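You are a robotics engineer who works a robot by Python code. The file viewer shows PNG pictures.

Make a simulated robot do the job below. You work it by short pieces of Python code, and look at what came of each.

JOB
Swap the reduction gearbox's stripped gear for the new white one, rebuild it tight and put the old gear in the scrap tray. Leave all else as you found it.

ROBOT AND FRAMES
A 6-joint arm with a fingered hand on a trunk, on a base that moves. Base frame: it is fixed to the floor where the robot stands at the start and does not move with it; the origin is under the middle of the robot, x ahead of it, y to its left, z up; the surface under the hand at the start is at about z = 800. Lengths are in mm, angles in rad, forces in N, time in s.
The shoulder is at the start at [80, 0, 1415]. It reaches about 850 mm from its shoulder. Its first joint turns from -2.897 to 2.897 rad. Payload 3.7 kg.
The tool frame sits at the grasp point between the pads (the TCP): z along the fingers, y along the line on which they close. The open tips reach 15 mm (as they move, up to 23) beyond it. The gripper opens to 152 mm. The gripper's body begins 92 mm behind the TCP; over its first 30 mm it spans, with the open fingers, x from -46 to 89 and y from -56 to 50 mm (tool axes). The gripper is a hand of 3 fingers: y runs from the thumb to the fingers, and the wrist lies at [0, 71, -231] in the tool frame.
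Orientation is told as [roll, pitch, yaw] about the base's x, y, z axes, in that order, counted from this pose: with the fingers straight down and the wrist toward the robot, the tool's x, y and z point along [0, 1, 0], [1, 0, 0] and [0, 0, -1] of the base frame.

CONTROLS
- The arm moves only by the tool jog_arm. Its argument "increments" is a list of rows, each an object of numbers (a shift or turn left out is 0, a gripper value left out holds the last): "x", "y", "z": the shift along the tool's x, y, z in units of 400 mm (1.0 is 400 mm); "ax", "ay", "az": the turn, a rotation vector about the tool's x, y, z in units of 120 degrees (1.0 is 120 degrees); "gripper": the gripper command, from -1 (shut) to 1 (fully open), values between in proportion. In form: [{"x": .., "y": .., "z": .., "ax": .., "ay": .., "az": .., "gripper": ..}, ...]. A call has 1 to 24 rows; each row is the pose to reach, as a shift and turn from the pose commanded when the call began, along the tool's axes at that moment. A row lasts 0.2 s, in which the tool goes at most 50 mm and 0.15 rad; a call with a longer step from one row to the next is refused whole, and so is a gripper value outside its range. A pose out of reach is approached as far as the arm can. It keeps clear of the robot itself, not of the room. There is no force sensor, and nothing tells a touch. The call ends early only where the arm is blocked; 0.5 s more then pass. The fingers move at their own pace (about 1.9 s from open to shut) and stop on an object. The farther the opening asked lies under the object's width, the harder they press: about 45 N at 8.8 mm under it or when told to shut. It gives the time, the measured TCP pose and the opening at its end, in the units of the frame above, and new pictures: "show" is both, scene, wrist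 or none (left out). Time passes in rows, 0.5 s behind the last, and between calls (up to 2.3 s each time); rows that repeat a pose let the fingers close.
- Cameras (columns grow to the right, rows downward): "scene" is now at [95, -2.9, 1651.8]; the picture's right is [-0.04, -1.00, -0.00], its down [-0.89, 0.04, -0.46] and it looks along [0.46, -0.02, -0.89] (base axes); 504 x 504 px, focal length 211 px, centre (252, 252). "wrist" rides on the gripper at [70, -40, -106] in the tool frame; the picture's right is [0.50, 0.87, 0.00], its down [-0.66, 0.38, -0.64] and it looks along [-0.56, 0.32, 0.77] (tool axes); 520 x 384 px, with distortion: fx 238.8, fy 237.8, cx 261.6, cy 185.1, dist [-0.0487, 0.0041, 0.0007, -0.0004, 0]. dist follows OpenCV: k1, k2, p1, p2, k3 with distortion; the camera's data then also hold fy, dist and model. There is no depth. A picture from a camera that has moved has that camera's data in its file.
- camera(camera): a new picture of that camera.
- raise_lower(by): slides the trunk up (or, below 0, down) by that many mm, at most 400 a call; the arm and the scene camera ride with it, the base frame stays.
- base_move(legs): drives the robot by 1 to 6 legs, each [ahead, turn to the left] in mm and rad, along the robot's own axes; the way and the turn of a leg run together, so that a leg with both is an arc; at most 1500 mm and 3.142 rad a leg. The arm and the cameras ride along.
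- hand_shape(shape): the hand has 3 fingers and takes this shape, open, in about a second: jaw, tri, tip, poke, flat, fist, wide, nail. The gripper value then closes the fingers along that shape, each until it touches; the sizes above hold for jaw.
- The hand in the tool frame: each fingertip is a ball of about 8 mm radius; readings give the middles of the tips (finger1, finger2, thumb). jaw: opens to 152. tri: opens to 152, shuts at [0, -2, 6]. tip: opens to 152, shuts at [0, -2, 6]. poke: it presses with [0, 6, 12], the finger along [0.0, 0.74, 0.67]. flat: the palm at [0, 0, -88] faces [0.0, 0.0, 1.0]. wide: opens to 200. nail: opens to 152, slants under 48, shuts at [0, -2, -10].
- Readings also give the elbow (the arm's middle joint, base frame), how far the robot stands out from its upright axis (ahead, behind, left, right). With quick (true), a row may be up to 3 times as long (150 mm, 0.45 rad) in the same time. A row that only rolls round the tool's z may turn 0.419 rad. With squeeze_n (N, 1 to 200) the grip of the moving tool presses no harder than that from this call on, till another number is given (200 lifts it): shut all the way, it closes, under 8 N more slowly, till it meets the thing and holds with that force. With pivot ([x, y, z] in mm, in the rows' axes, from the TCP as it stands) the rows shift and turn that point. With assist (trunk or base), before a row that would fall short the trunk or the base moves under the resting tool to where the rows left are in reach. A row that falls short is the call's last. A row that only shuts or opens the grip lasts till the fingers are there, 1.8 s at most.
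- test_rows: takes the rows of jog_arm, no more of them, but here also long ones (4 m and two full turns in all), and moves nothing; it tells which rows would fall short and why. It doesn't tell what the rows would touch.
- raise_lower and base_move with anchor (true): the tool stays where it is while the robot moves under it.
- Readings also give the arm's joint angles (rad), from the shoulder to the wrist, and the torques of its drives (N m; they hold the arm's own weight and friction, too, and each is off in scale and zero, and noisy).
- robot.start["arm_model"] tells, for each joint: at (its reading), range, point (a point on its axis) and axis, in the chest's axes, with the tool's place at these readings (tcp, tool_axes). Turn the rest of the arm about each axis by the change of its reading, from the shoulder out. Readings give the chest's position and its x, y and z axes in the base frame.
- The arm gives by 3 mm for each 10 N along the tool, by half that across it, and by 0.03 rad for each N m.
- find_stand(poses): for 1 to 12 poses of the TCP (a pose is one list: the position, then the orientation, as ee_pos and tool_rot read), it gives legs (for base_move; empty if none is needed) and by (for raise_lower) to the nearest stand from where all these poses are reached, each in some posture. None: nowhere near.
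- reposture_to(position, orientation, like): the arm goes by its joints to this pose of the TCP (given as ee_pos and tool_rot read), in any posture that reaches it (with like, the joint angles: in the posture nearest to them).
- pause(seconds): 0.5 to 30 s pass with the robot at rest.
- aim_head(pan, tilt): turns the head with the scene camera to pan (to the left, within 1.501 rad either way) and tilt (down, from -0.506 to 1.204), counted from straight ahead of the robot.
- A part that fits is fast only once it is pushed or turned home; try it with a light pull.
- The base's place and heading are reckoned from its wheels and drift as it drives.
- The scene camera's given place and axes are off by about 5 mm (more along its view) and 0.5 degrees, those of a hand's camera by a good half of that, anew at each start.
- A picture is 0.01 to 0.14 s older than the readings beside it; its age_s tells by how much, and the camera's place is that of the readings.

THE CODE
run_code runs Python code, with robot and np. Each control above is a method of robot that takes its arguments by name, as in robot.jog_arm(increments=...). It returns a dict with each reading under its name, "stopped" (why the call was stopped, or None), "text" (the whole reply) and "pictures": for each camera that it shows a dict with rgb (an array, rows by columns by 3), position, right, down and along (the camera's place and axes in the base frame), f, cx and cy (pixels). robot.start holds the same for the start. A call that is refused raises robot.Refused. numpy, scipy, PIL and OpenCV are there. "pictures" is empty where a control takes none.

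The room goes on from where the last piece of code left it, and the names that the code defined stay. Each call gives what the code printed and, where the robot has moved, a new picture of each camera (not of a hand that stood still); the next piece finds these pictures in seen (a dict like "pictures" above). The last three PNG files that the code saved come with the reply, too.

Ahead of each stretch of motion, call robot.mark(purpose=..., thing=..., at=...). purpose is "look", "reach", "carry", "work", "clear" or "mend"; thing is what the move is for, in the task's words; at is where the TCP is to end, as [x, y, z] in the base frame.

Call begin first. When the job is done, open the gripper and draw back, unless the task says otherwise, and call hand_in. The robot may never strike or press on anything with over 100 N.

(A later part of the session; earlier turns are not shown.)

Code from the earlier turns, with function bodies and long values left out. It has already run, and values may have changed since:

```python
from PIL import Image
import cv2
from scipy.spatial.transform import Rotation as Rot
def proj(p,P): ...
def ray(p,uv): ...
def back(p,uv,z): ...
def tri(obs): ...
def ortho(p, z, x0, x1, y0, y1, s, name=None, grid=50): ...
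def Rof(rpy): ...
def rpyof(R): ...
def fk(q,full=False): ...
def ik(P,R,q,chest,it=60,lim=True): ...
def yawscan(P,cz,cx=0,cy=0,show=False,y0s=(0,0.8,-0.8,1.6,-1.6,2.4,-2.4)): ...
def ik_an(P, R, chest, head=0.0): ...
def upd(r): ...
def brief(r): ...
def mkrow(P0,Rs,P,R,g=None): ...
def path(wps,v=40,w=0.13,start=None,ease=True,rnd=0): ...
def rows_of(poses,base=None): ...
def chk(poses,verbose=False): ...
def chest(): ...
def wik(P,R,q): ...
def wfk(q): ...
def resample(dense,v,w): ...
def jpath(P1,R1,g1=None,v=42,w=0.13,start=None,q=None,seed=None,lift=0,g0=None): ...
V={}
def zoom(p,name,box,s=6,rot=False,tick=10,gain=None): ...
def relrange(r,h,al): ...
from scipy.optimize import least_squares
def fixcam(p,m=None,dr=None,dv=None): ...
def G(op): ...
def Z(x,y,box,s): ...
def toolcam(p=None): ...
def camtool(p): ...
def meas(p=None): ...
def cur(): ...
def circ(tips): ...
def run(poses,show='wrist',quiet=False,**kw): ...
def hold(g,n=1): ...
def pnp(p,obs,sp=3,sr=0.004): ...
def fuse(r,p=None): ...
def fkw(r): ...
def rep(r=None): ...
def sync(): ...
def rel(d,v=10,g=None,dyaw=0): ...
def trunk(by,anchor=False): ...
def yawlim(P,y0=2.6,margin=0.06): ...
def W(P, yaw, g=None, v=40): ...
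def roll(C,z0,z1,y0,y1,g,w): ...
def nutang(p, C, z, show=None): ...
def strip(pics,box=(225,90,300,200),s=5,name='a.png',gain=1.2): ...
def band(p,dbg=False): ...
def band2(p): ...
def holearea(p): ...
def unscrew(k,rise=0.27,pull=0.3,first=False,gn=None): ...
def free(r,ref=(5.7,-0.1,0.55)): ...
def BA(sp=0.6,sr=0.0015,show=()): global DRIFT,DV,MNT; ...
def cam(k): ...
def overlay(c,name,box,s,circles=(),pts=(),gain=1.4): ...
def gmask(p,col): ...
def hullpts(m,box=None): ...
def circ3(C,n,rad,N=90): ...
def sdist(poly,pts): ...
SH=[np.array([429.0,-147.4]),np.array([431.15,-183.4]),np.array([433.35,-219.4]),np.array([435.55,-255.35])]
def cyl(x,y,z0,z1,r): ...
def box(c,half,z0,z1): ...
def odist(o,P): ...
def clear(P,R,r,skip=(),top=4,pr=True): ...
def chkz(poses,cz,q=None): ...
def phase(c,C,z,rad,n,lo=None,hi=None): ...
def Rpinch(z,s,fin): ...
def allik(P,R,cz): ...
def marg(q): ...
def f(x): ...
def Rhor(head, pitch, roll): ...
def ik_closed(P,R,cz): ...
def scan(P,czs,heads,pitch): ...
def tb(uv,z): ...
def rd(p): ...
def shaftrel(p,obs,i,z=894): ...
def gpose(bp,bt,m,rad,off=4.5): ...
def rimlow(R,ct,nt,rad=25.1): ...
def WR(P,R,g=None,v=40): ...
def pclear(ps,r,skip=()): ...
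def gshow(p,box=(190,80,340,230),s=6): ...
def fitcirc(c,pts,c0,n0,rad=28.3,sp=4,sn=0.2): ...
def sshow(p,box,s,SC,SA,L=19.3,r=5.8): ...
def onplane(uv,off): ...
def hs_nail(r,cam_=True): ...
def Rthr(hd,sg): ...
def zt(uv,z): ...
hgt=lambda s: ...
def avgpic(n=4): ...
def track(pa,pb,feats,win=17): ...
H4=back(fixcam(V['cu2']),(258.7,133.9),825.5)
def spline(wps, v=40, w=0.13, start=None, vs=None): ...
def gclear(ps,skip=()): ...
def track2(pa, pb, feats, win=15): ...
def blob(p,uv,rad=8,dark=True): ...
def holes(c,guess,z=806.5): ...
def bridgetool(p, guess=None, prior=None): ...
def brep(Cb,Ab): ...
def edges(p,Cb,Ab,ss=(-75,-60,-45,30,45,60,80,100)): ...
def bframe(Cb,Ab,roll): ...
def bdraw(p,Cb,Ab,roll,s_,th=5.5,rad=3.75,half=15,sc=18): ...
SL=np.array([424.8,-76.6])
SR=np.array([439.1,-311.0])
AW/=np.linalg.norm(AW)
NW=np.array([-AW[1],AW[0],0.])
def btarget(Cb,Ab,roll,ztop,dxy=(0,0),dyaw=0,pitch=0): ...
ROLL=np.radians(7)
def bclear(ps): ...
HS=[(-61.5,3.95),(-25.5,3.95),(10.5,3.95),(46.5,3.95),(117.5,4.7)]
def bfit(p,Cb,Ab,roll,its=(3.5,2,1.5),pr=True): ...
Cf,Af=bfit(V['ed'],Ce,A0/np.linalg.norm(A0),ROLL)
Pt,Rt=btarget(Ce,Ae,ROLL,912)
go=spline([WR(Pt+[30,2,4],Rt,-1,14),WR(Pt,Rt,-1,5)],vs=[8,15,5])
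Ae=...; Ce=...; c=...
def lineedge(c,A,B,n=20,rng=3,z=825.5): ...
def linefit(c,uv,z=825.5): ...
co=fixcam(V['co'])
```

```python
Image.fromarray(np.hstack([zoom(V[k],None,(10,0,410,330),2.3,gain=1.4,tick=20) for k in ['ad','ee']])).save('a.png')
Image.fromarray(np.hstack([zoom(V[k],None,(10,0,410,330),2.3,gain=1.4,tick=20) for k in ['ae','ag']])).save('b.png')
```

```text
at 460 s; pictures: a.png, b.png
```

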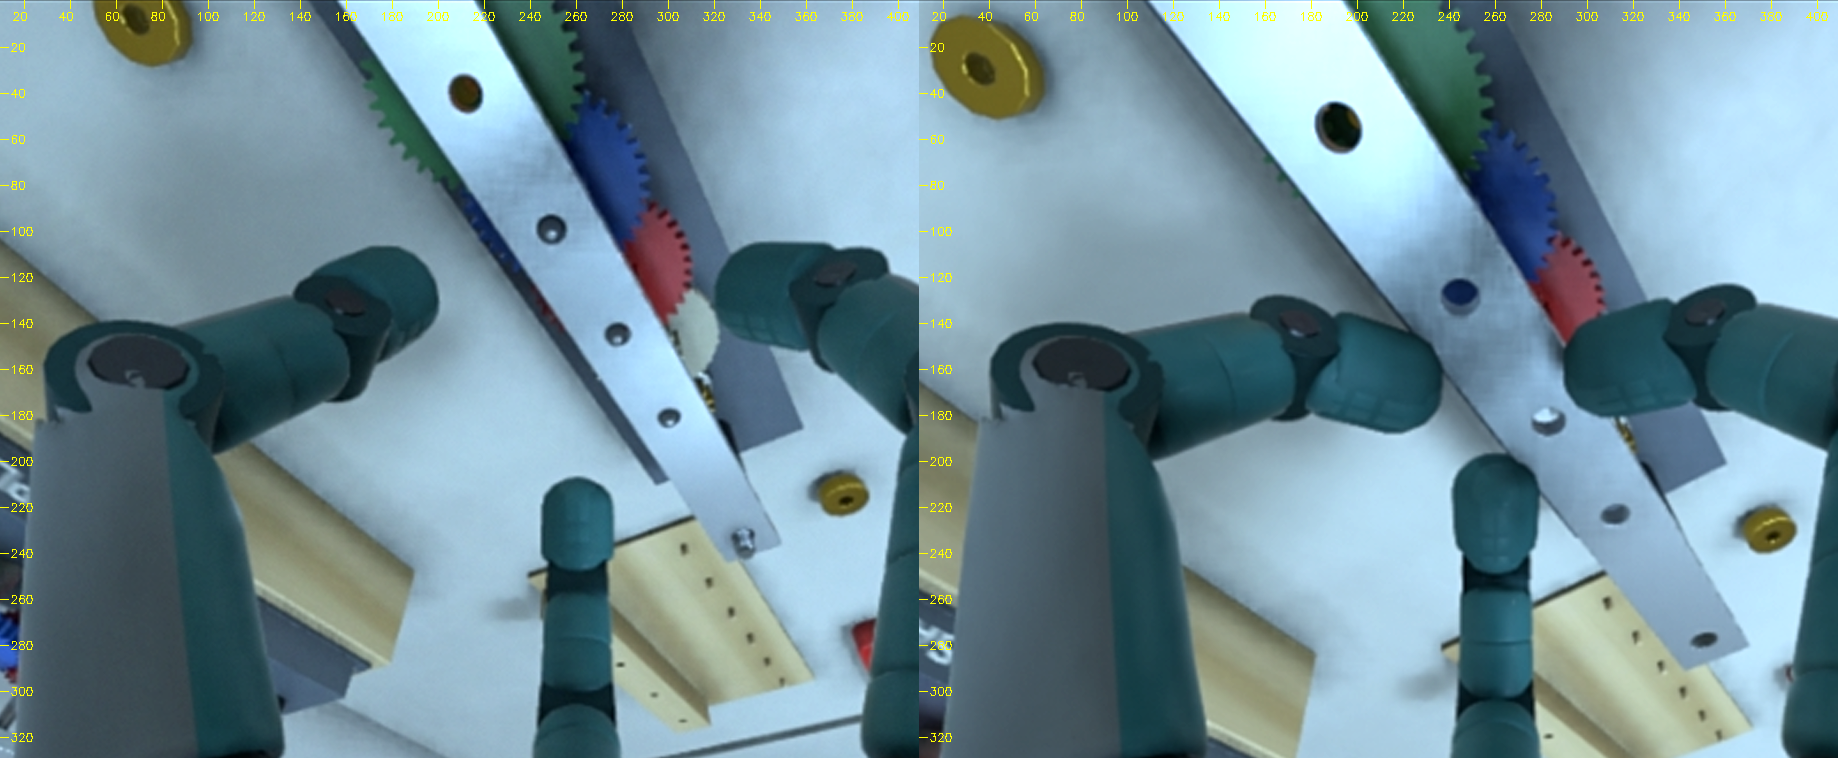

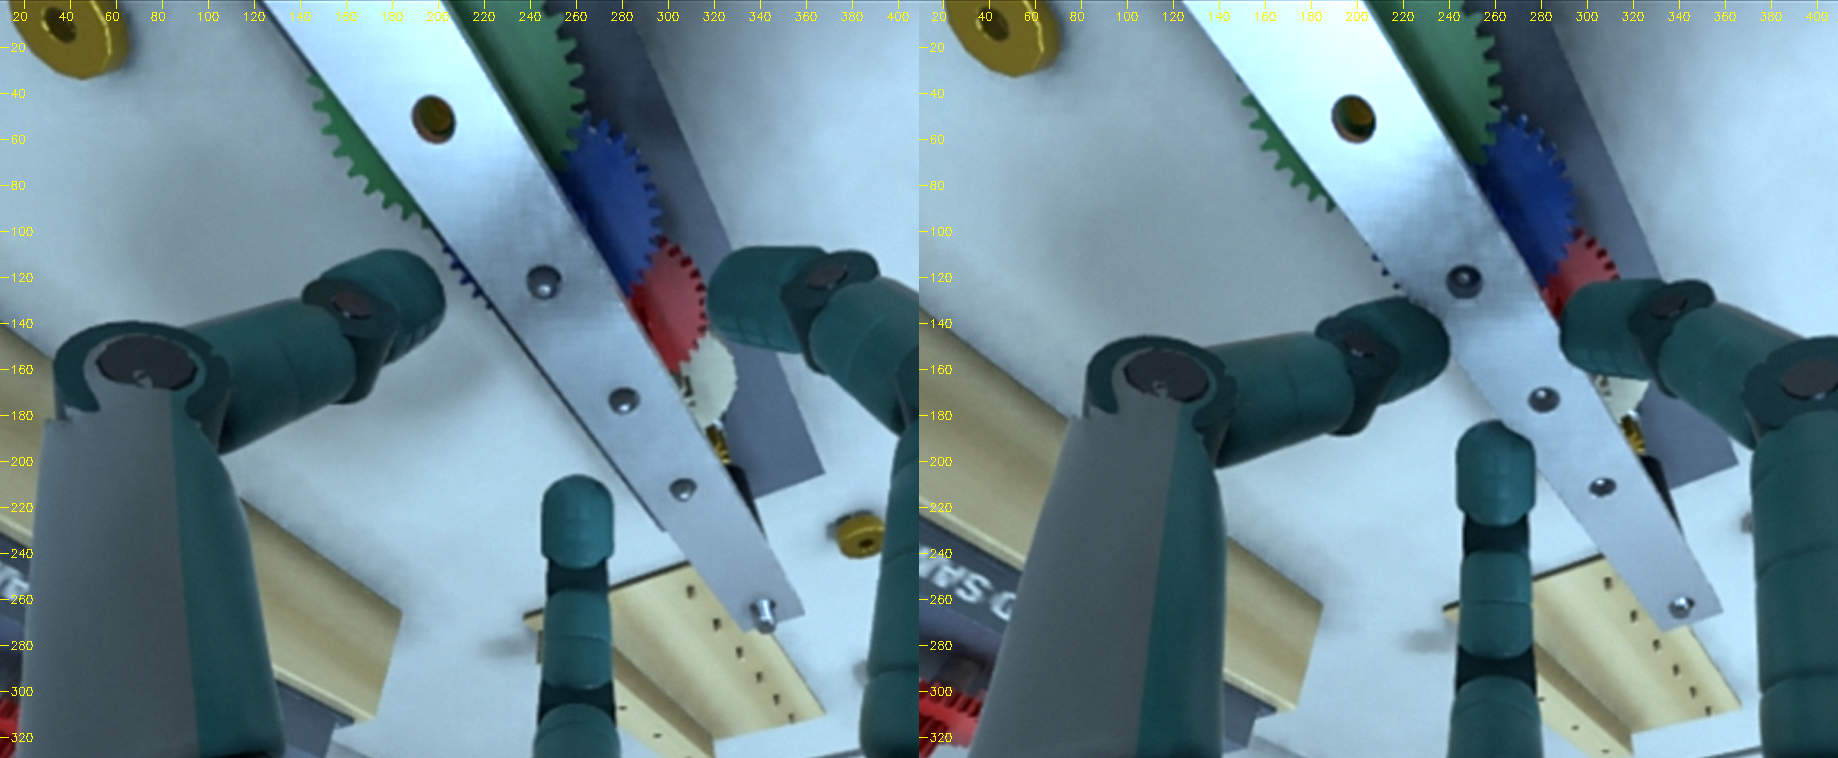

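```python
def lg(p): return np.log(cv2.cvtColor(np.ascontiguousarray(p['rgb']),cv2.COLOR_RGB2GRAY).astype(np.float32)+8)
def match1(pa,pb,uv,z,win=13,m=5,S_=4):
    ca=fixcam(pa);cb=fixcam(pb);x_=back(ca,uv,z);u1=proj(cb,x_)[0];h=win//2
    if not(h<u1[0]<520-h and h<u1[1]<384-h) or (x_-cb['position'])@cb['along']<10:return None,0
    gx,gy=np.meshgrid(np.arange(-h*S_,h*S_+1)/S_,np.arange(-h*S_,h*S_+1)/S_)
    Jm=np.array([proj(ca,back(cb,u1+e_,z))[0]-proj(ca,back(cb,u1-e_,z))[0] for e_ in(np.array([2.,0]),np.array([0,2.]))]).T/4
    Tm=cv2.remap(lg(pa),(uv[0]+Jm[0,0]*gx+Jm[0,1]*gy).astype(np.float32),(uv[1]+Jm[1,0]*gx+Jm[1,1]*gy).astype(np.float32),cv2.INTER_CUBIC)
    gx,gy=np.meshgrid(np.arange(-(h+m)*S_,(h+m)*S_+1)/S_,np.arange(-(h+m)*S_,(h+m)*S_+1)/S_)
    Im=cv2.remap(lg(pb),(u1[0]+gx).astype(np.float32),(u1[1]+gy).astype(np.float32),cv2.INTER_CUBIC)
    r0=cv2.matchTemplate(Im,Tm,cv2.TM_CCOEFF_NORMED);_,mx,_,(i,j)=cv2.minMaxLoc(r0)
    if not(0<i<r0.shape[1]-1 and 0<j<r0.shape[0]-1):return None,0
    sp=lambda a,b,c_:0.5*(a-c_)/(a-2*b+c_-1e-12)
    return u1+(np.array([i+sp(*r0[j,i-1:i+2]),j+sp(*r0[j-1:j+2,i])])-m*S_)/S_,mx
FT={'bFL':('co',(356.5,199.5),825.5,13),'bBL':('co',(296.5,221.5),825.5,13),'nutL':('co',(374,226.5),812.5,13),'nutR':('co',(88,42),812.5,19),'p1':('co',(307.7,246),805,11),'p2':('co',(318,259.5),805,11),'p3':('co',(327,271.5),805,11),'p4':('co',(335,281.5),805,9),'p5':('co',(342,291),805,9),
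 'rkF':('co',(317,232),808,13),'rkB':('ee',(237.5,280.5),808,9),'pl':('co',(195,255),800.5,13),'pl2':('co',(187,295),830,11),'h4':('co',(237,61.7),825.5,15),'stL':('co',(334.3,250.5),898,9),'mot':('co',(313,193.5),842,13),'rl2':('co',(281,293),830,9),'rl3':('co',(295,305),830,9),
 'q1':('co',(236.5,186),806.5,11),'q3':('co',(191.5,147.5),806.5,13),'q4':('co',(164,124),806.5,13),'qL':('co',(272,215.5),806.5,9),'qR':('cq',(104,92),806.5,17),'scB':('cu2',(149.5,37.5),804.5,15),'bBR':('cu2',(133,65),825.5,15),'stR':('do',(194.5,84),898,19),'rkL':('co',(361,297.5),808,11)}
PK=['ad','ae','ag','bs','co','cq','cr','ct','cu2','cw','da','db','dc','dg','dh','dk','do','dp','dr','ed','ee']
O2={}
for f_,(mk_,uv,z,win) in FT.items():
    for k in PK:
        if k==mk_:O2[k,f_]=np.array(uv,float);continue
        if f_[0]=='q' and (k[0]=='a' or k[0]=='e'):continue
        if f_=='nutR' and k[0]=='a':continue
        u_,sc_=match1(V[mk_],V[k],np.array(uv,float),z,win)
        if u_ is not None and sc_>0.88:O2[k,f_]=u_
print({k:sum(1 for (a_,b_) in O2 if a_==k) for k in PK});print({f_:sum(1 for (a_,b_) in O2 if b_==f_) for f_ in FT})
def BA2(PK,O2,X0):
    fs=list(X0);ob=list(O2.items());ki={k:i for i,k in enumerate(PK)};fi={f_:i for i,f_ in enumerate(fs)};nk=len(PK)
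    by={k:([fi[f_] for (k2,f_),u_ in ob if k2==k],np.array([u_ for (k2,f_),u_ in ob if k2==k])) for k in PK};Xi=np.array([X0[f_] for f_ in fs])
    def f(y):
        D=y[:6*nk].reshape(-1,6);X_=Xi+y[6*nk:].reshape(-1,3)
        return np.concatenate([((proj(fixcam(V[k],dv=D[ki[k]]),X_[by[k][0]])-by[k][1])/0.25).ravel() for k in PK]+[(D/([0.8]*3+[0.0015]*3)).ravel(),y[6*nk:]/6])
    s=least_squares(f,np.zeros(6*nk+3*len(fs)),x_scale=np.r_[np.tile([1,1,1,.003,.003,.003],nk),np.ones(3*len(fs))],loss='soft_l1',max_nfev=25)
    D=s.x[:6*nk].reshape(-1,6);X_=Xi+s.x[6*nk:].reshape(-1,3);Dk=dict(zip(PK,D));Xf=dict(zip(fs,X_))
    return Dk,Xf,{(k,f_):proj(fixcam(V[k],dv=Dk[k]),Xf[f_])[0]-u_ for (k,f_),u_ in ob}
XI={f_:back(fixcam(V[mk_]),uv,z) for f_,(mk_,uv,z,win) in FT.items()}
Dk,Xf,E2=BA2(PK,O2,XI)
print('rms',np.median([np.linalg.norm(e_) for e_ in E2.values()]));print({k:np.round(v_,1).tolist() for k,v_ in E2.items() if np.linalg.norm(v_)>0.9})
for f_ in Xf:print(f_,Xf[f_])
print({f_:np.round(v_,1).tolist() for (k,f_),v_ in E2.items() if k=='ee'},Dk['ee'])
```

```text
{'ad': 13, 'ae': 13, 'ag': 11, 'bs': 11, 'co': 23, 'cq': 19, 'cr': 15, 'ct': 16, 'cu2': 13, 'cw': 8, 'da': 16, 'db': 17, 'dc': 12, 'dg': 15, 'dh': 16, 'dk': 16, 'do': 15, 'dp': 14, 'dr': 15, 'ed': 9, 'ee': 14}
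{'bFL': 6, 'bBL': 16, 'nutL': 4, 'nutR': 13, 'p1': 21, 'p2': 19, 'p3': 19, 'p4': 18, 'p5': 19, 'rkF': 10, 'rkB': 9, 'pl': 21, 'pl2': 12, 'h4': 4, 'stL': 9, 'mot': 8, 'rl2': 8, 'rl3': 19, 'q1': 7, 'q3': 7, 'q4': 10, 'qL': 7, 'qR': 13, 'scB': 5, 'bBR': 5, 'stR': 1, 'rkL': 11}
rms 0.0918144943081773
{('cu2', 'bBL'): [3.1, 3.5], ('dc', 'bBL'): [-2.2, -1.5], ('da', 'rkF'): [1.8, -1.0], ('db', 'rkF'): [2.2, -0.9], ('dc', 'rkF'): [2.6, -0.3]}
bFL [384.68 -59.04 824.76]
bBL [464.2  -54.51 824.7 ]
nutL [372.69  20.47 812.36]
nutR [ 538.96 -323.97  812.41]
p1 [474.84  27.12 807.91]
p2 [472.24  72.2  807.73]
p3 [470.08 117.64 807.45]
p4 [466.71 160.56 807.54]
p5 [464.76 206.6  807.48]
rkF [452.03   3.71 804.86]
rkB [583.9   14.63 802.17]
pl [654.18 -27.14 802.78]
pl2 [663.14 -15.37 865.23]
h4 [ 435.84 -255.72  826.3 ]
stL [423.8  -79.1  897.29]
mot [ 425.78 -111.57  845.21]
rl2 [559.36 112.04 829.77]
rl3 [555.96 172.98 829.68]
q1 [ 512.46 -129.5   805.63]
q3 [ 528.11 -199.94  805.67]
q4 [ 536.45 -235.54  805.35]
qL [496.11 -60.21 805.19]
qR [ 550.09 -290.28  805.72]
scB [ 470.83 -335.25  804.56]
bBR [ 480.56 -327.61  824.67]
stR [ 439.89 -311.45  897.85]
rkL [436.52 258.5  806.06]
{'bFL': [-0.1, -0.1], 'nutL': [0.0, 0.0], 'nutR': [0.0, -0.0], 'p1': [0.1, -0.0], 'p2': [0.2, 0.0], 'p3': [0.1, 0.0], 'p4': [0.1, 0.2], 'p5': [0.1, -0.0], 'rkB': [-0.0, -0.0], 'pl': [0.1, -0.1], 'pl2': [-0.0, 0.1], 'rl2': [-0.4, 0.1], 'rl3': [-0.1, -0.1], 'rkL': [-0.2, -0.2]} [ 0.22  0.37 -0.55  0.   -0.   -0.  ]
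at 460 s; pictures: none, as the robot has not moved
```

```python
def tpose(p,d):
    P_,R_=camtool(p);Rd=Rot.from_rotvec(d[3:]).as_matrix();return p['position']+d[:3]+Rd@(P_-p['position']),Rd@R_
BM=np.array([*((SL+SR)/2),0.])
def wrep(Cw,Aw,nm=''):
    o=[((Cw+s_*Aw-BM)@NW,(Cw+s_*Aw-BM)@AW-s_,(Cw+s_*Aw)[2]) for s_ in(-117.5,-61.5,0,117.5)];print(nm,' | '.join('%s lat %.2f along %.2f z %.2f'%(n_,*o_) for n_,o_ in zip(('R','4','C','L'),o)))
OLD={}
for k in('ad','ae'):
    P_,R_=tpose(V[k],Dk[k]);C_,A_=bfit(V[k],R_.T@(BM+[0,0,891]-P_),R_.T@AW,0,its=(3,2,1.5));OLD[k]=(P_+R_@C_,R_@A_);wrep(*OLD[k],k)
    if k=='ae':Image.fromarray(np.hstack([bdraw(V[k],C_,A_,0,s_,th=6,rad=r_,sc=11) for s_,r_ in HS])).save('a.png')
P_,R_=tpose(V['ee'],Dk['ee']);wrep(P_+R_@Ce,R_@Ae,'now');print('roll in world',np.degrees(np.arcsin((R_@bframe(Ce,Ae,ROLL)[0])[2])))
for f_ in('h4','stL','stR','mot'):print(f_,(Xf[f_]-BM)@NW,(Xf[f_]-BM)@AW)
print('base corners lat',(Xf['bFL']-BM)@NW,(Xf['bBL']-BM)@NW,(Xf['bBR']-BM)@NW)
Image.fromarray(np.hstack([bdraw(V['ee'],Ce,Ae,ROLL,s_,th=6,rad=r_,sc=11) for s_,r_ in HS])).save('b.png')
```

```text
bridge centre: toward f1 7.65 along -0.04 z 36.35 | yaw 0.0054 pitch 0.0003
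   n [24 24 24 24 24] mad 0.1709773969430988 rim -0.1611728863160705
ad R lat 0.33 along 0.04 z 891.21 | 4 lat 0.38 along 0.04 z 890.97 | C lat 0.43 along 0.03 z 890.70 | L lat 0.53 along 0.02 z 890.18
bridge centre: toward f1 7.73 along -0.63 z 4.07 | yaw 0.0046 pitch -0.0044
   n [24 24 24 24 20] mad 0.2119954866915373 rim -0.1371422762980792
ae R lat -0.00 along -0.09 z 890.06 | 4 lat 0.07 along -0.10 z 890.23 | C lat 0.14 along -0.10 z 890.42 | L lat 0.28 along -0.11 z 890.77
now R lat -0.74 along 0.32 z 910.56 | 4 lat -0.67 along 0.32 z 910.96 | C lat -0.59 along 0.31 z 911.39 | L lat -0.44 along 0.30 z 912.23
roll in world 0.09182060408233804
h4 -0.10786989439725576 -62.03953550727405
stL 1.1503327164278334 114.98623306046328
stR -0.7606729264218911 -117.91092312053614
mot 1.151817134908626 82.45248791186246
base corners lat 38.97969676827519 -40.67629970056882 -40.36953819974232
at 460 s; pictures: a.png, b.png
```

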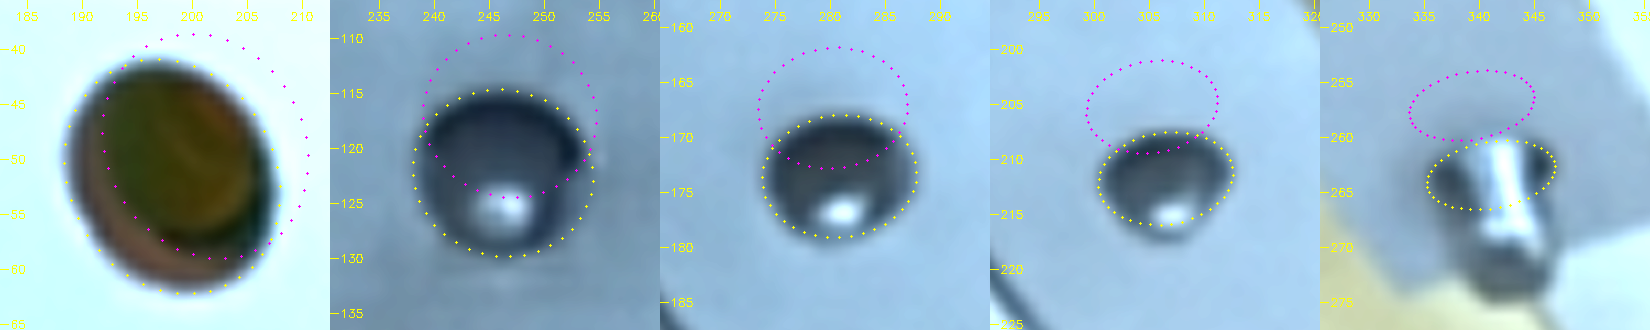

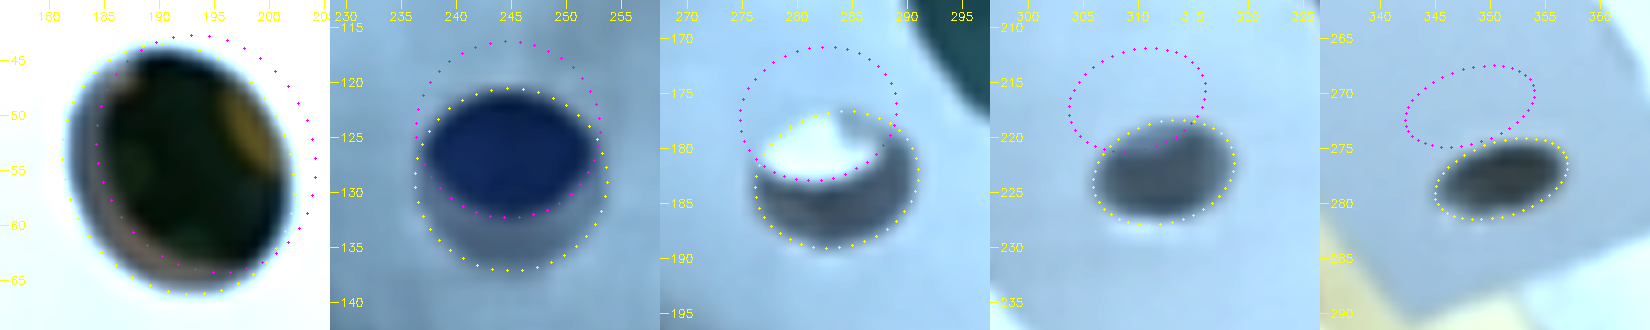

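```python
def locate(p,ref='ee',pr=True):
    X_=[];u_=[]
    for (k,f_),uv in O2.items():
        if k!=ref:continue
        m_,sc_=match1(V[ref],p,uv,Xf[f_][2],FT[f_][3])
        if m_ is not None and sc_>0.88:X_.append(Xf[f_]);u_.append(m_+E2[k,f_])
    X_=np.array(X_);u_=np.array(u_)
    f=lambda d:np.r_[((proj(fixcam(p,dv=d),X_)-u_)/0.15).ravel(),d/([1.0]*3+[0.002]*3)]
    s=least_squares(f,np.zeros(6),x_scale=[1,1,1,.003,.003,.003],loss='soft_l1')
    if pr:print('   landmarks',len(X_),'mad',np.median(np.abs(s.fun[:-6]))*0.15,s.x[:3])
    return tpose(p,s.x)+(fixcam(p,dv=s.x),)
def bstate(key):
    global Ce,Ae
    V[key]=avgpic();Ce,Ae=bfit(V[key],Ce,Ae,ROLL);P_,R_,c_=locate(V[key]);wrep(P_+R_@Ce,R_@Ae,key);return P_,R_,c_
run(rel(0.85*NW-0.3*AW+[0,0,-5.2],v=2.7),squeeze_n=10)
P_,R_,c_=bstate('ef')
Image.fromarray(np.hstack([bdraw(V['ef'],Ce,Ae,ROLL,s_,th=6,rad=r_,sc=11) for s_,r_ in HS])).save('b.png')
```

```text
t 460.9 TCP [ 441.1  -193.84  900.55] err [-0.31 -2.89  0.83] rot err [-0.59  3.67 -3.19] fk err [-1.5  -2.36 -0.06] [-1.3   2.12 -1.35] stop None
   gap 31.3 tips [[22.1, 13.1, -9.5], [-17.3, 9.9, -11.9], [0.5, -21.9, -11.7]] centre [3.29 0.54] r 22.6 world [ 439.38 -194.57  911.93] tq [0.64, 7.09, 1.11, 5.36, -0.56, 0.03, 0.06] chest 1469.8
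bridge centre: toward f1 8.74 along -1.33 z -5.34 | yaw 0.0343 pitch -0.0468
   n [24 24 20 24 24] mad 0.20886774144925319 rim -0.2653536796994696
   landmarks 14 mad 0.07650101324210823 [-0.63  0.97 -0.38]
ef R lat -0.40 along -0.29 z 905.76 | 4 lat -0.40 along -0.29 z 906.18 | C lat -0.39 along -0.29 z 906.64 | L lat -0.39 along -0.29 z 907.53
at 461 s; pictures: scene, wrist, b.png
```

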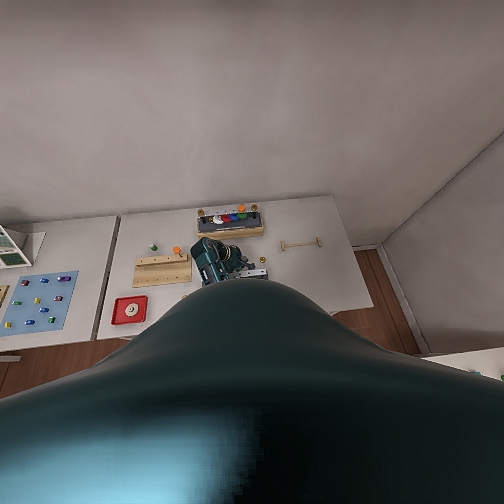

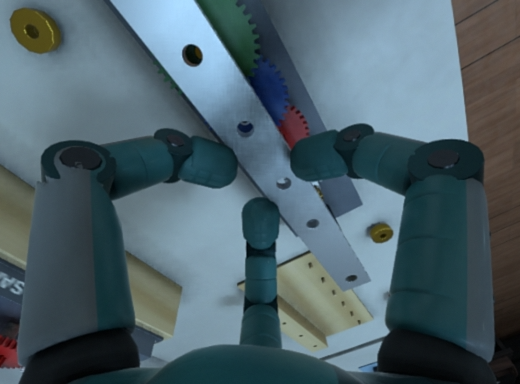

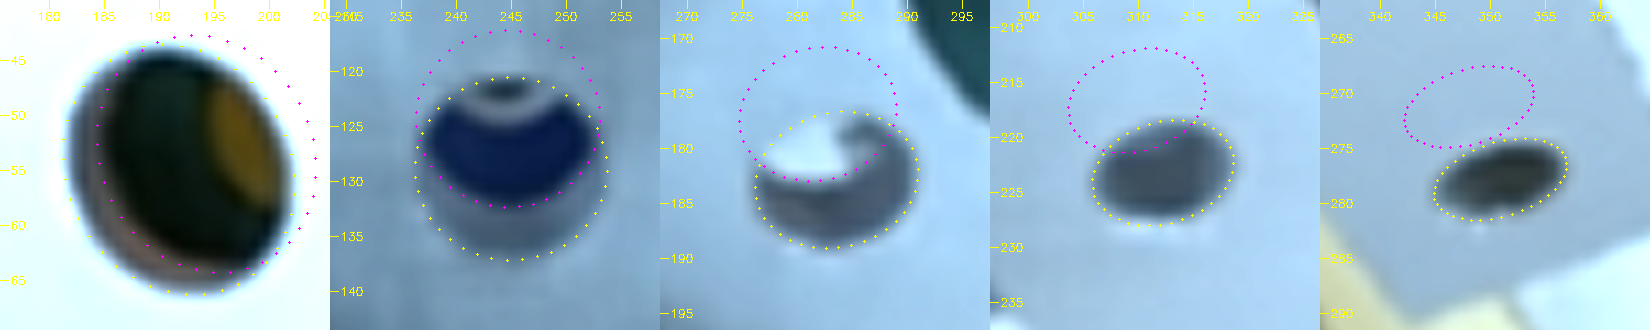

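```python
P,R=cur();d=0.55*NW+0.15*AW
run(path([(P+d+[0,0,-0.8],R,-1,2),(P+d+[0,0,-5.2],R,-1,1.2)]),squeeze_n=10)
P_,R_,c_=bstate('eg')
Image.fromarray(np.hstack([bdraw(V['eg'],Ce,Ae,ROLL,s_,th=6,rad=r_,sc=11) for s_,r_ in HS])).save('b.png')
```

```text
t 462.3 TCP [ 439.22 -192.59  894.89] err [-1.62 -1.76  0.37] rot err [ 0.67  3.74 -2.89] fk err [-2.21 -2.67 -0.36] [-0.72  4.05 -1.61] stop None
   gap 30.8 tips [[22.1, 13.1, -9.5], [-17.3, 9.9, -11.9], [-0.2, -20.4, -12.6]] centre [3.21 1.5 ] r 22.2 world [ 437.1  -192.47  906.57] tq [0.31, 8.02, 1.09, 5.13, -0.54, 0.19, 0.08] chest 1469.8
bridge centre: toward f1 8.29 along -1.15 z -4.72 | yaw 0.0527 pitch -0.0842
   n [24 24 24 24 24] mad 0.18600477020246559 rim -0.2834439394728724
   landmarks 14 mad 0.06630563560484859 [-0.31 -0.01 -0.12]
eg R lat -0.92 along 0.11 z 895.01 | 4 lat -0.19 along 0.04 z 897.60 | C lat 0.62 along -0.04 z 900.44 | L lat 2.16 along -0.18 z 905.88
at 462 s; pictures: scene, wrist, b.png
```

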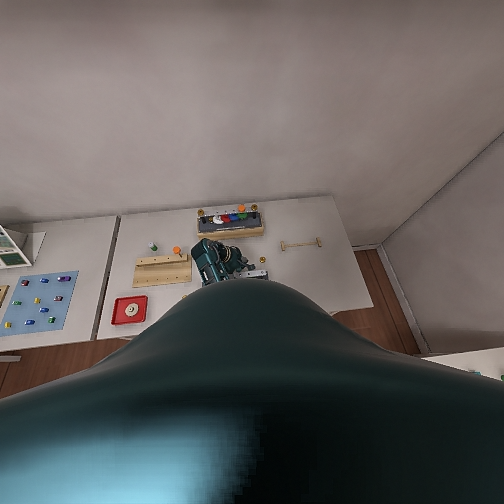

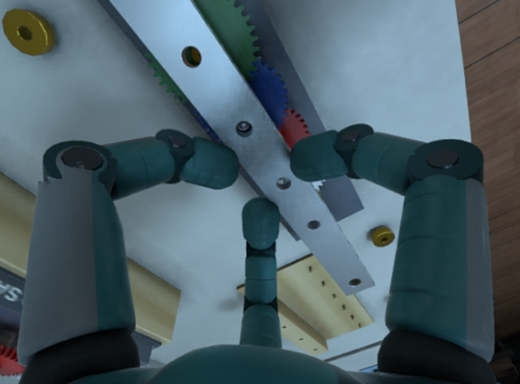

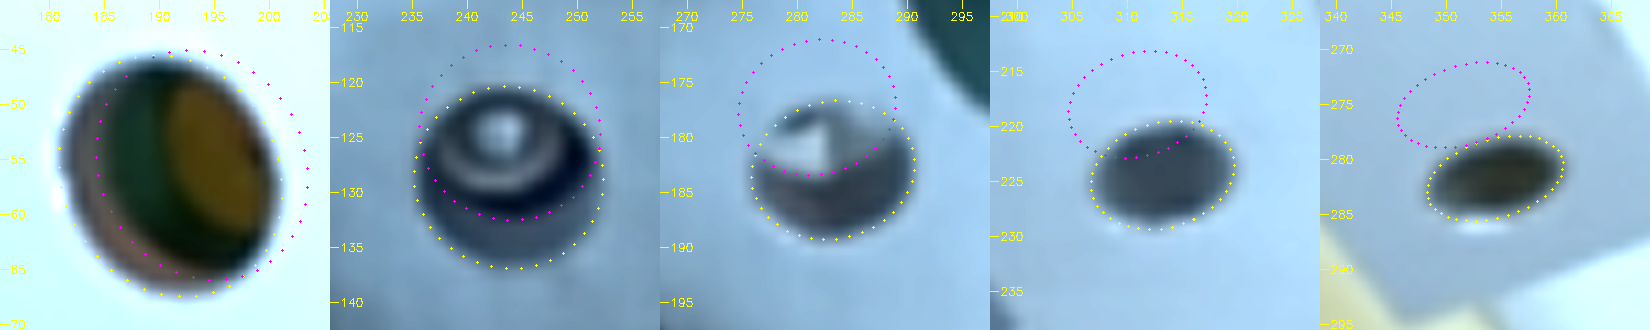

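```python
robot.mark(purpose='work',thing='bridge onto its left stud',at=[440,-192.5,885])
P,R=cur();d=-1.0*NW
run(path([(P+d,R,-1,0.5)]),squeeze_n=10)
P_,R_,c_=bstate('eh')
Image.fromarray(np.hstack([bdraw(V['eh'],Ce,Ae,ROLL,s_,th=6,rad=r_,sc=11) for s_,r_ in HS])).save('b.png')
```

```text
t 463.1 TCP [ 440.07 -192.7   894.17] err [-1.78 -1.93 -0.35] rot err [-0.3   3.69 -2.74] fk err [-2.89 -2.59 -0.96] [-1.12  4.93 -2.52] stop None
   gap 30.7 tips [[22.1, 13.1, -9.5], [-17.3, 9.9, -11.9], [-0.2, -20.4, -12.6]] centre [3.21 1.5 ] r 22.2 world [ 437.95 -192.56  905.86] tq [0.63, 8.51, 0.94, 5.1, -0.54, 0.14, 0.06] chest 1469.8
bridge centre: toward f1 8.44 along -1.17 z -4.74 | yaw 0.0470 pitch -0.0864
   n [24 24 24 24 24] mad 0.19242609821405596 rim -0.23658711615221795
   landmarks 14 mad 0.058257833944608706 [-0.29  0.03  0.12]
eh R lat -0.92 along 0.04 z 894.47 | 4 lat -0.54 along -0.03 z 897.13 | C lat -0.13 along -0.11 z 900.05 | L lat 0.65 along -0.25 z 905.63
at 463 s; pictures: scene, wrist, b.png
```

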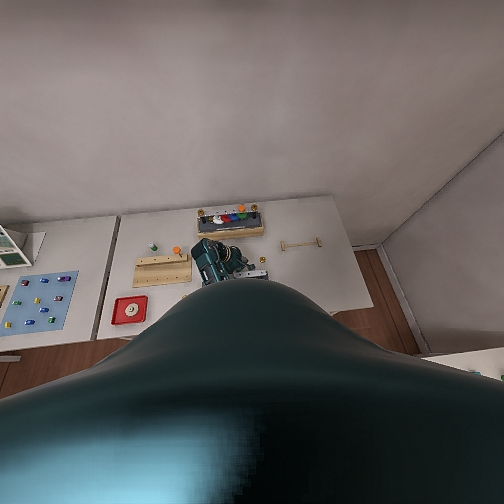

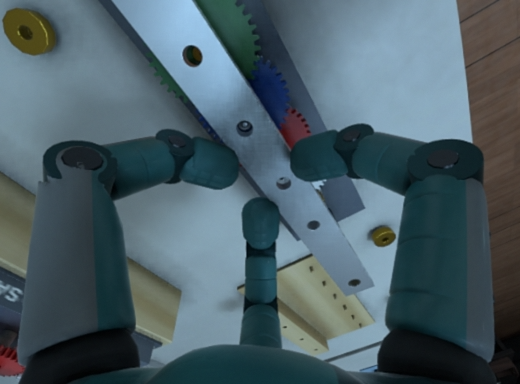

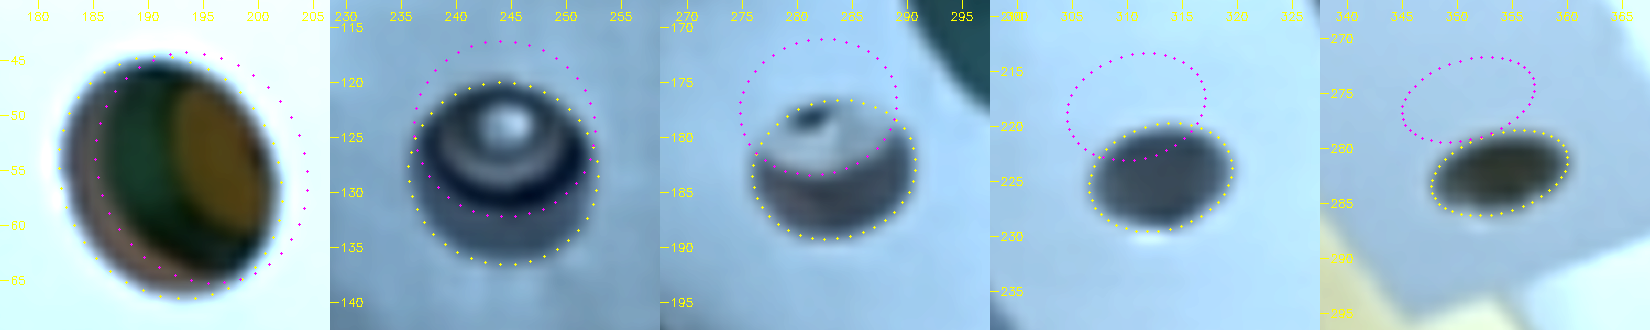

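```python
P,R=cur();d=-0.2*NW+0.2*AW
run(path([(P+d+[0,0,-2],R,-1,0.7)]),squeeze_n=10)
P_,R_,c_=bstate('ei')
Image.fromarray(np.hstack([bdraw(V['ei'],Ce,Ae,ROLL,s_,th=6,rad=r_,sc=11) for s_,r_ in HS])).save('b.png')
```

```text
t 465.9 TCP [ 440.26 -192.09  893.28] err [-1.77 -1.53  0.76] rot err [ 0.42  3.46 -3.77] fk err [-3.04 -2.82 -0.28] [-1.04  4.29 -3.1 ] stop None
   gap 30.7 tips [[22.1, 13.1, -9.5], [-17.3, 9.9, -11.9], [-0.2, -20.4, -12.6]] centre [3.21 1.5 ] r 22.2 world [ 438.14 -191.96  904.96] tq [0.39, 8.12, 1.05, 5.18, -0.53, 0.23, 0.07] chest 1469.8
bridge centre: toward f1 8.42 along -1.19 z -4.67 | yaw 0.0476 pitch -0.0938
   n [24 24 24 24 24] mad 0.22010194483567275 rim -0.2603780653512545
   landmarks 14 mad 0.04583367317385978 [-0.4  -0.67 -0.22]
ei R lat -0.84 along -0.07 z 892.22 | 4 lat -0.52 along -0.15 z 895.32 | C lat -0.16 along -0.25 z 898.72 | L lat 0.53 along -0.43 z 905.22
at 466 s; pictures: scene, wrist, b.png
```

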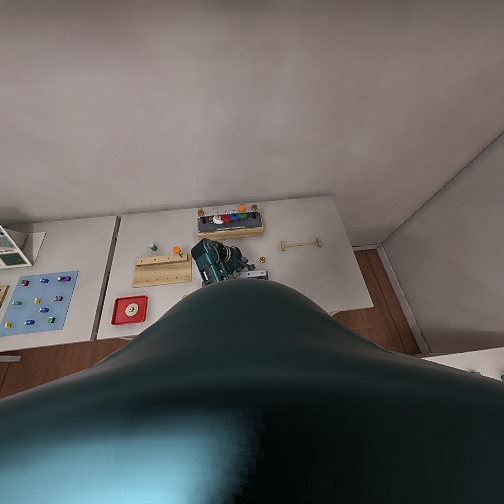

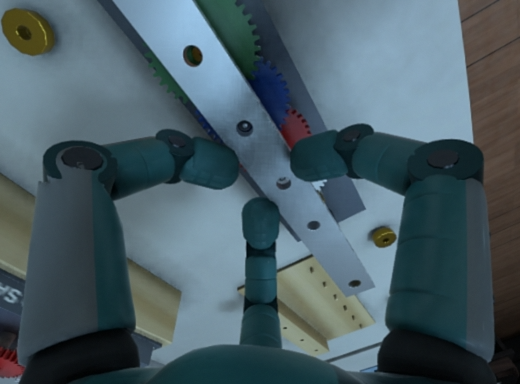

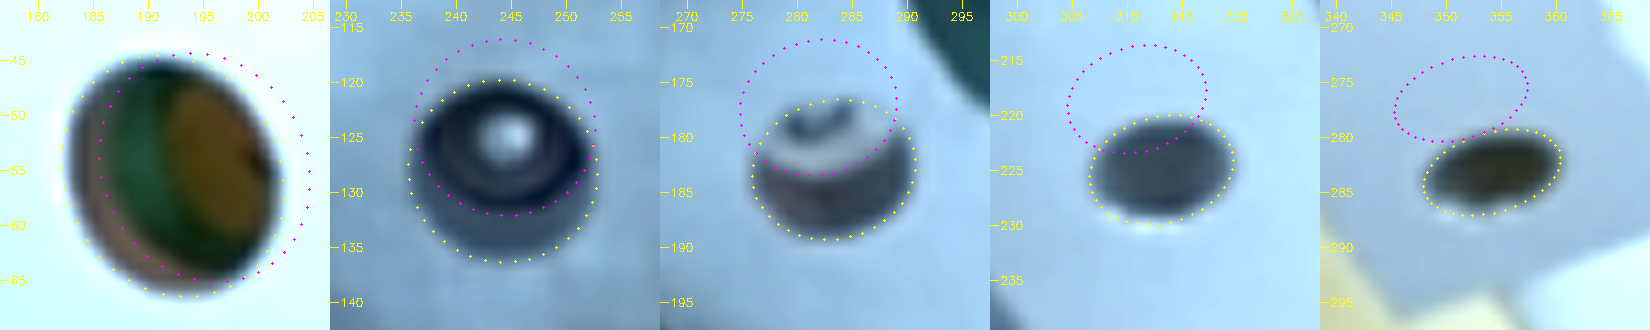

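```python
P,R=cur();d=-0.55*NW
run(path([(P+d,R,-1,0.3)]),squeeze_n=10)
P_,R_,c_=bstate('ej')
Image.fromarray(np.hstack([bdraw(V['ej'],Ce,Ae,ROLL,s_,th=6,rad=r_,sc=11) for s_,r_ in HS])).save('b.png')
ims=[]
for k in('cq','da','dc','dk','cu2','dr'):
    ck=fixcam(V[k],dv=Dk[k]);u0=proj(ck,[*SL,893])[0];box=(int(u0[0])-20,int(u0[1])-28,int(u0[0])+20,int(u0[1])+17)
    ims.append(overlay(ck,None,box,13,circles=[(*SL,899,4),(*SL,884.5,8)],gain=1.5))
Image.fromarray(np.vstack([np.hstack(ims[:3]),np.hstack(ims[3:])])).save('a.png')
```

```text
t 468.6 TCP [ 441.62 -192.48  893.07] err [-0.96 -1.95  0.55] rot err [-0.45  3.52 -4.33] fk err [-2.78 -2.91 -0.8 ] [-1.43  5.02 -3.61] stop None
   gap 30.7 tips [[22.1, 13.1, -9.5], [-17.3, 9.9, -11.9], [-0.2, -20.4, -12.6]] centre [3.21 1.5 ] r 22.2 world [ 439.5  -192.34  904.75] tq [0.54, 8.54, 1.08, 4.89, -0.57, 0.19, 0.03] chest 1469.8
bridge centre: toward f1 8.58 along -1.22 z -4.75 | yaw 0.0421 pitch -0.0918
   n [24 24 24 24 24] mad 0.19302964940105302 rim -0.29684874266983263
   landmarks 14 mad 0.04033277895226206 [-0.83 -0.33 -0.36]
ej R lat -0.91 along -0.08 z 892.33 | 4 lat -0.89 along -0.16 z 895.29 | C lat -0.86 along -0.25 z 898.53 | L lat -0.82 along -0.42 z 904.74
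at 469 s; pictures: scene, wrist, b.png, a.png
```

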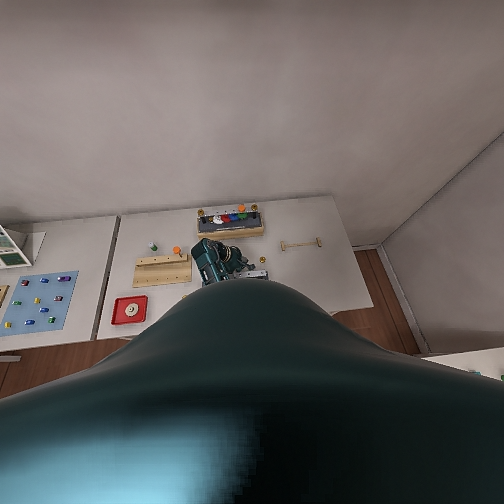

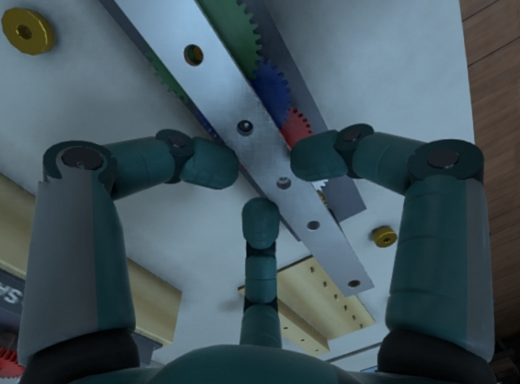

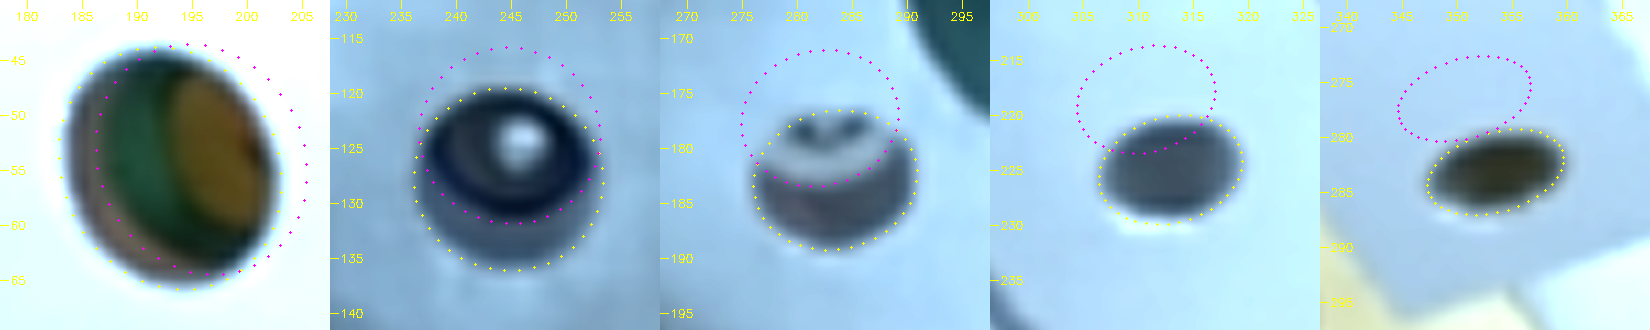

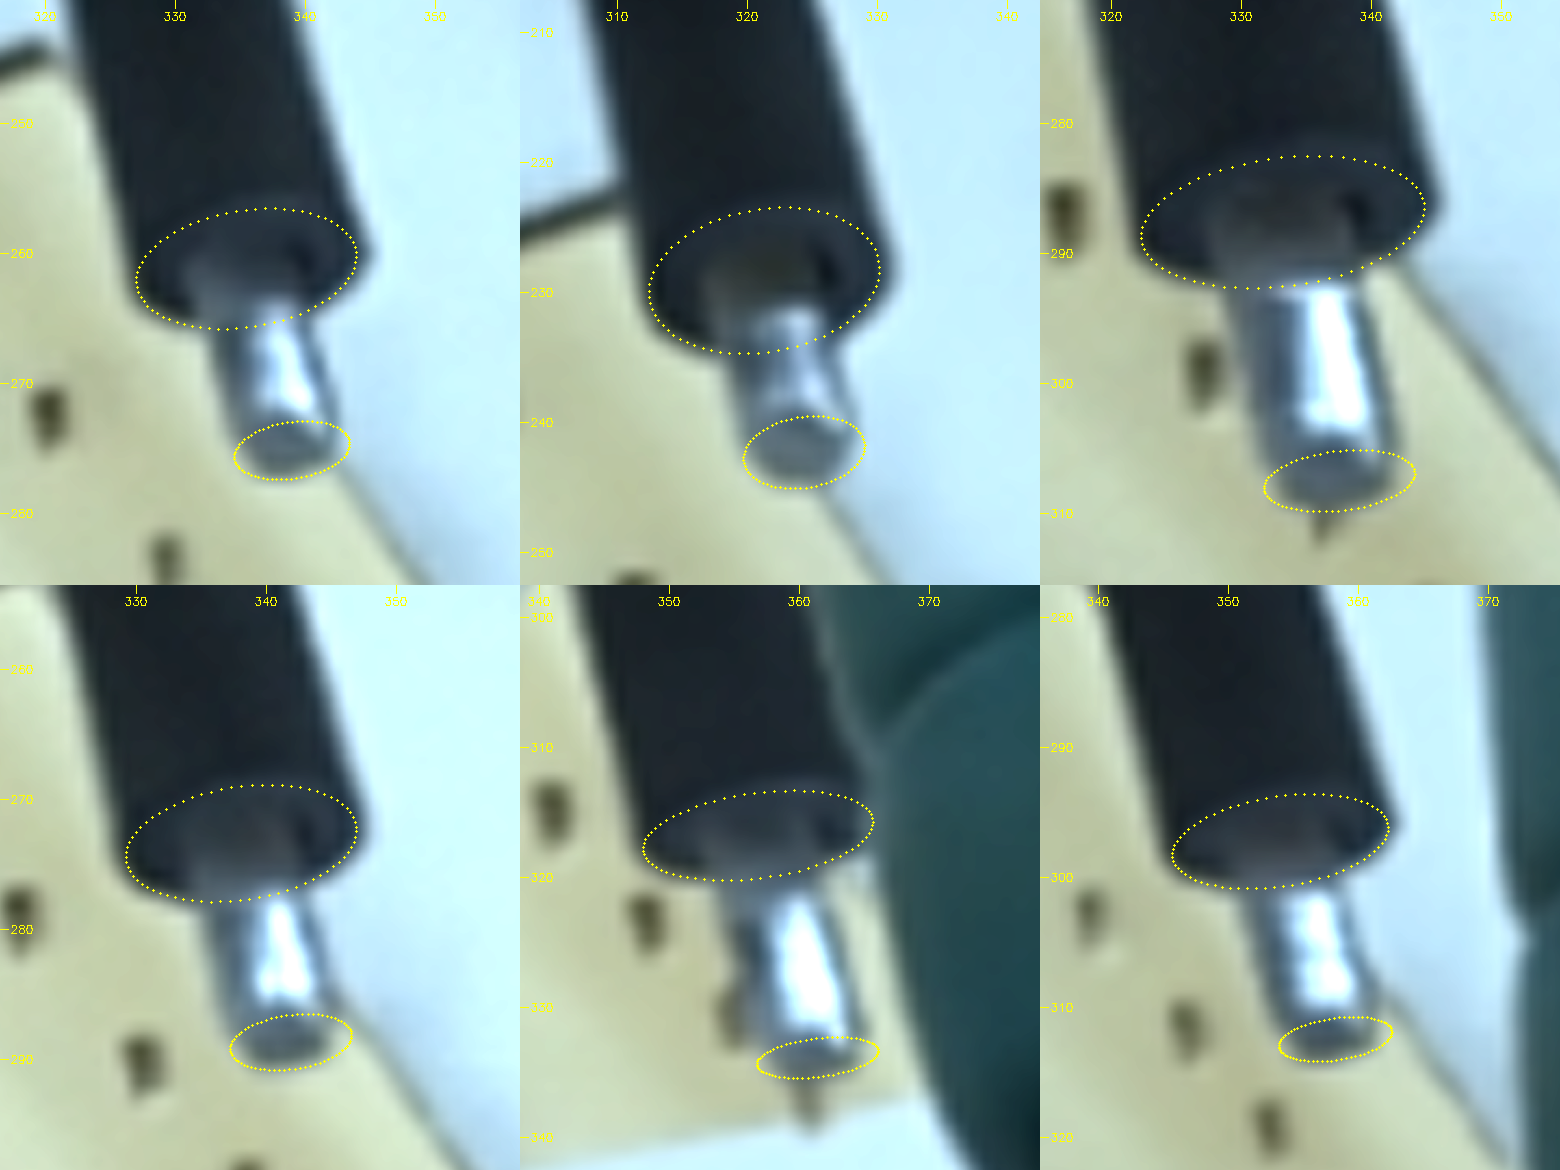

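```python
P,R=cur();d=0.12*NW
run(path([(P+d+[0,0,-2.5],R,-1,0.9)]),squeeze_n=10)
P_,R_,c_=bstate('ek')
Image.fromarray(np.hstack([bdraw(V['ek'],Ce,Ae,ROLL,s_,th=6,rad=r_,sc=11) for s_,r_ in HS])).save('b.png')
```

```text
t 471.5 TCP [ 441.03 -193.79  890.68] err [-1.43 -3.26  0.66] rot err [-0.88  4.22 -4.86] fk err [-2.12 -2.39  0.08] [-0.47  1.94 -2.83] stop None
   gap 30.7 tips [[22.1, 13.1, -9.5], [-17.3, 9.9, -11.9], [-0.2, -20.4, -12.6]] centre [3.21 1.5 ] r 22.2 world [ 438.92 -193.65  902.36] tq [0.06, 7.57, 1.1, 5.1, -0.57, 0.29, 0.06] chest 1469.8
bridge centre: toward f1 8.59 along -1.27 z -5.06 | yaw 0.0422 pitch -0.0729
   n [24 24 24 24 24] mad 0.21667994831080603 rim -0.2774593948424743
   landmarks 14 mad 0.055411254728596766 [-0.43  0.7  -0.27]
ek R lat -0.96 along -0.41 z 892.57 | 4 lat -0.81 along -0.45 z 894.48 | C lat -0.65 along -0.49 z 896.57 | L lat -0.33 along -0.56 z 900.57
at 472 s; pictures: scene, wrist, b.png
```

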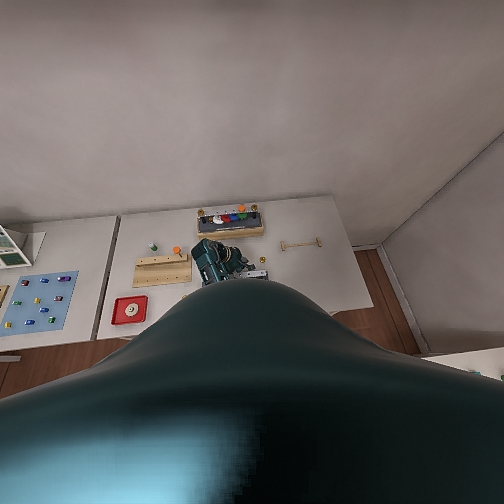

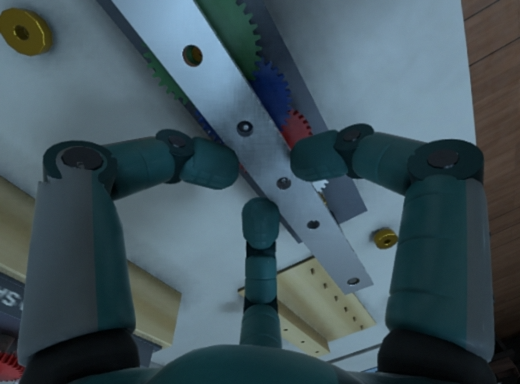

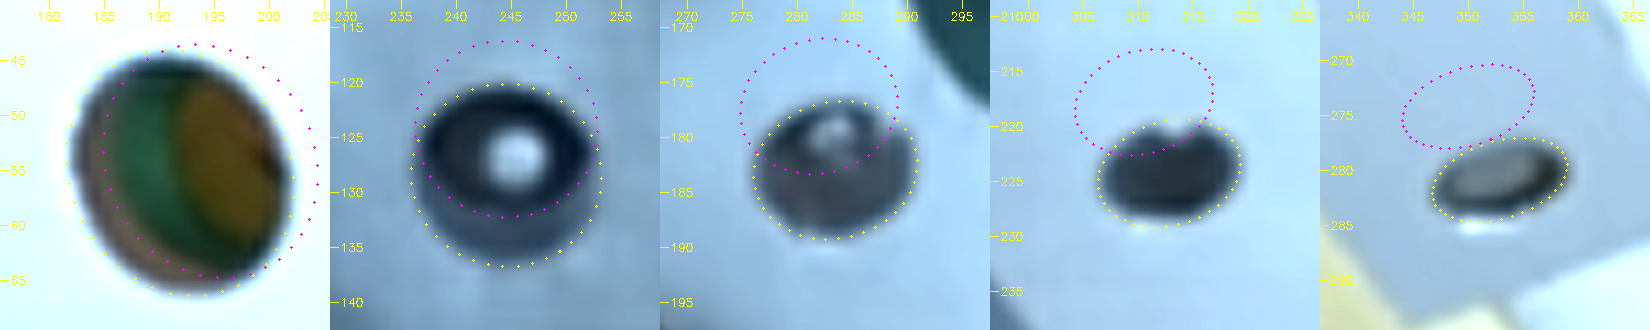

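```python
P,R=cur()
rot=Rot.from_rotvec(0.02*np.cross([0,0,1.],AW)).as_matrix();print('left end goes',(rot@AW)[2])
run(path([(P+0.25*NW+[0,0,-6.0],rot@R,-1,1.5)]),squeeze_n=10)
P_,R_,c_=bstate('el')
Image.fromarray(np.hstack([bdraw(V['el'],Ce,Ae,ROLL,s_,th=6,rad=r_,sc=11) for s_,r_ in HS])).save('b.png')
```

```text
left end goes -0.019998666693333073
t 474.9 TCP [ 439.82 -192.25  884.51] err [-2.39 -1.69  0.49] rot err [ 0.72  5.05 -7.8 ] fk err [-2.47 -1.91  0.17] [ 0.57  3.95 -6.31] stop None
   gap 30.7 tips [[22.1, 13.1, -9.5], [-17.3, 9.9, -11.9], [-0.2, -20.4, -12.6]] centre [3.21 1.5 ] r 22.2 world [ 437.7  -191.88  896.19] tq [0.8, 7.57, 1.18, 5.09, -0.59, 0.16, -0.02] chest 1469.8
bridge centre: toward f1 8.56 along -1.21 z -5.15 | yaw 0.0443 pitch -0.0595
   n [24 24 24 24 20] mad 0.2032937120541778 rim -0.1925249056119519
   landmarks 14 mad 0.06634189497681575 [ 0.35 -0.03  0.23]
el R lat -0.76 along 0.49 z 890.73 | 4 lat -0.61 along 0.49 z 890.85 | C lat -0.45 along 0.48 z 890.99 | L lat -0.15 along 0.47 z 891.25
at 475 s; pictures: scene, wrist, b.png
```

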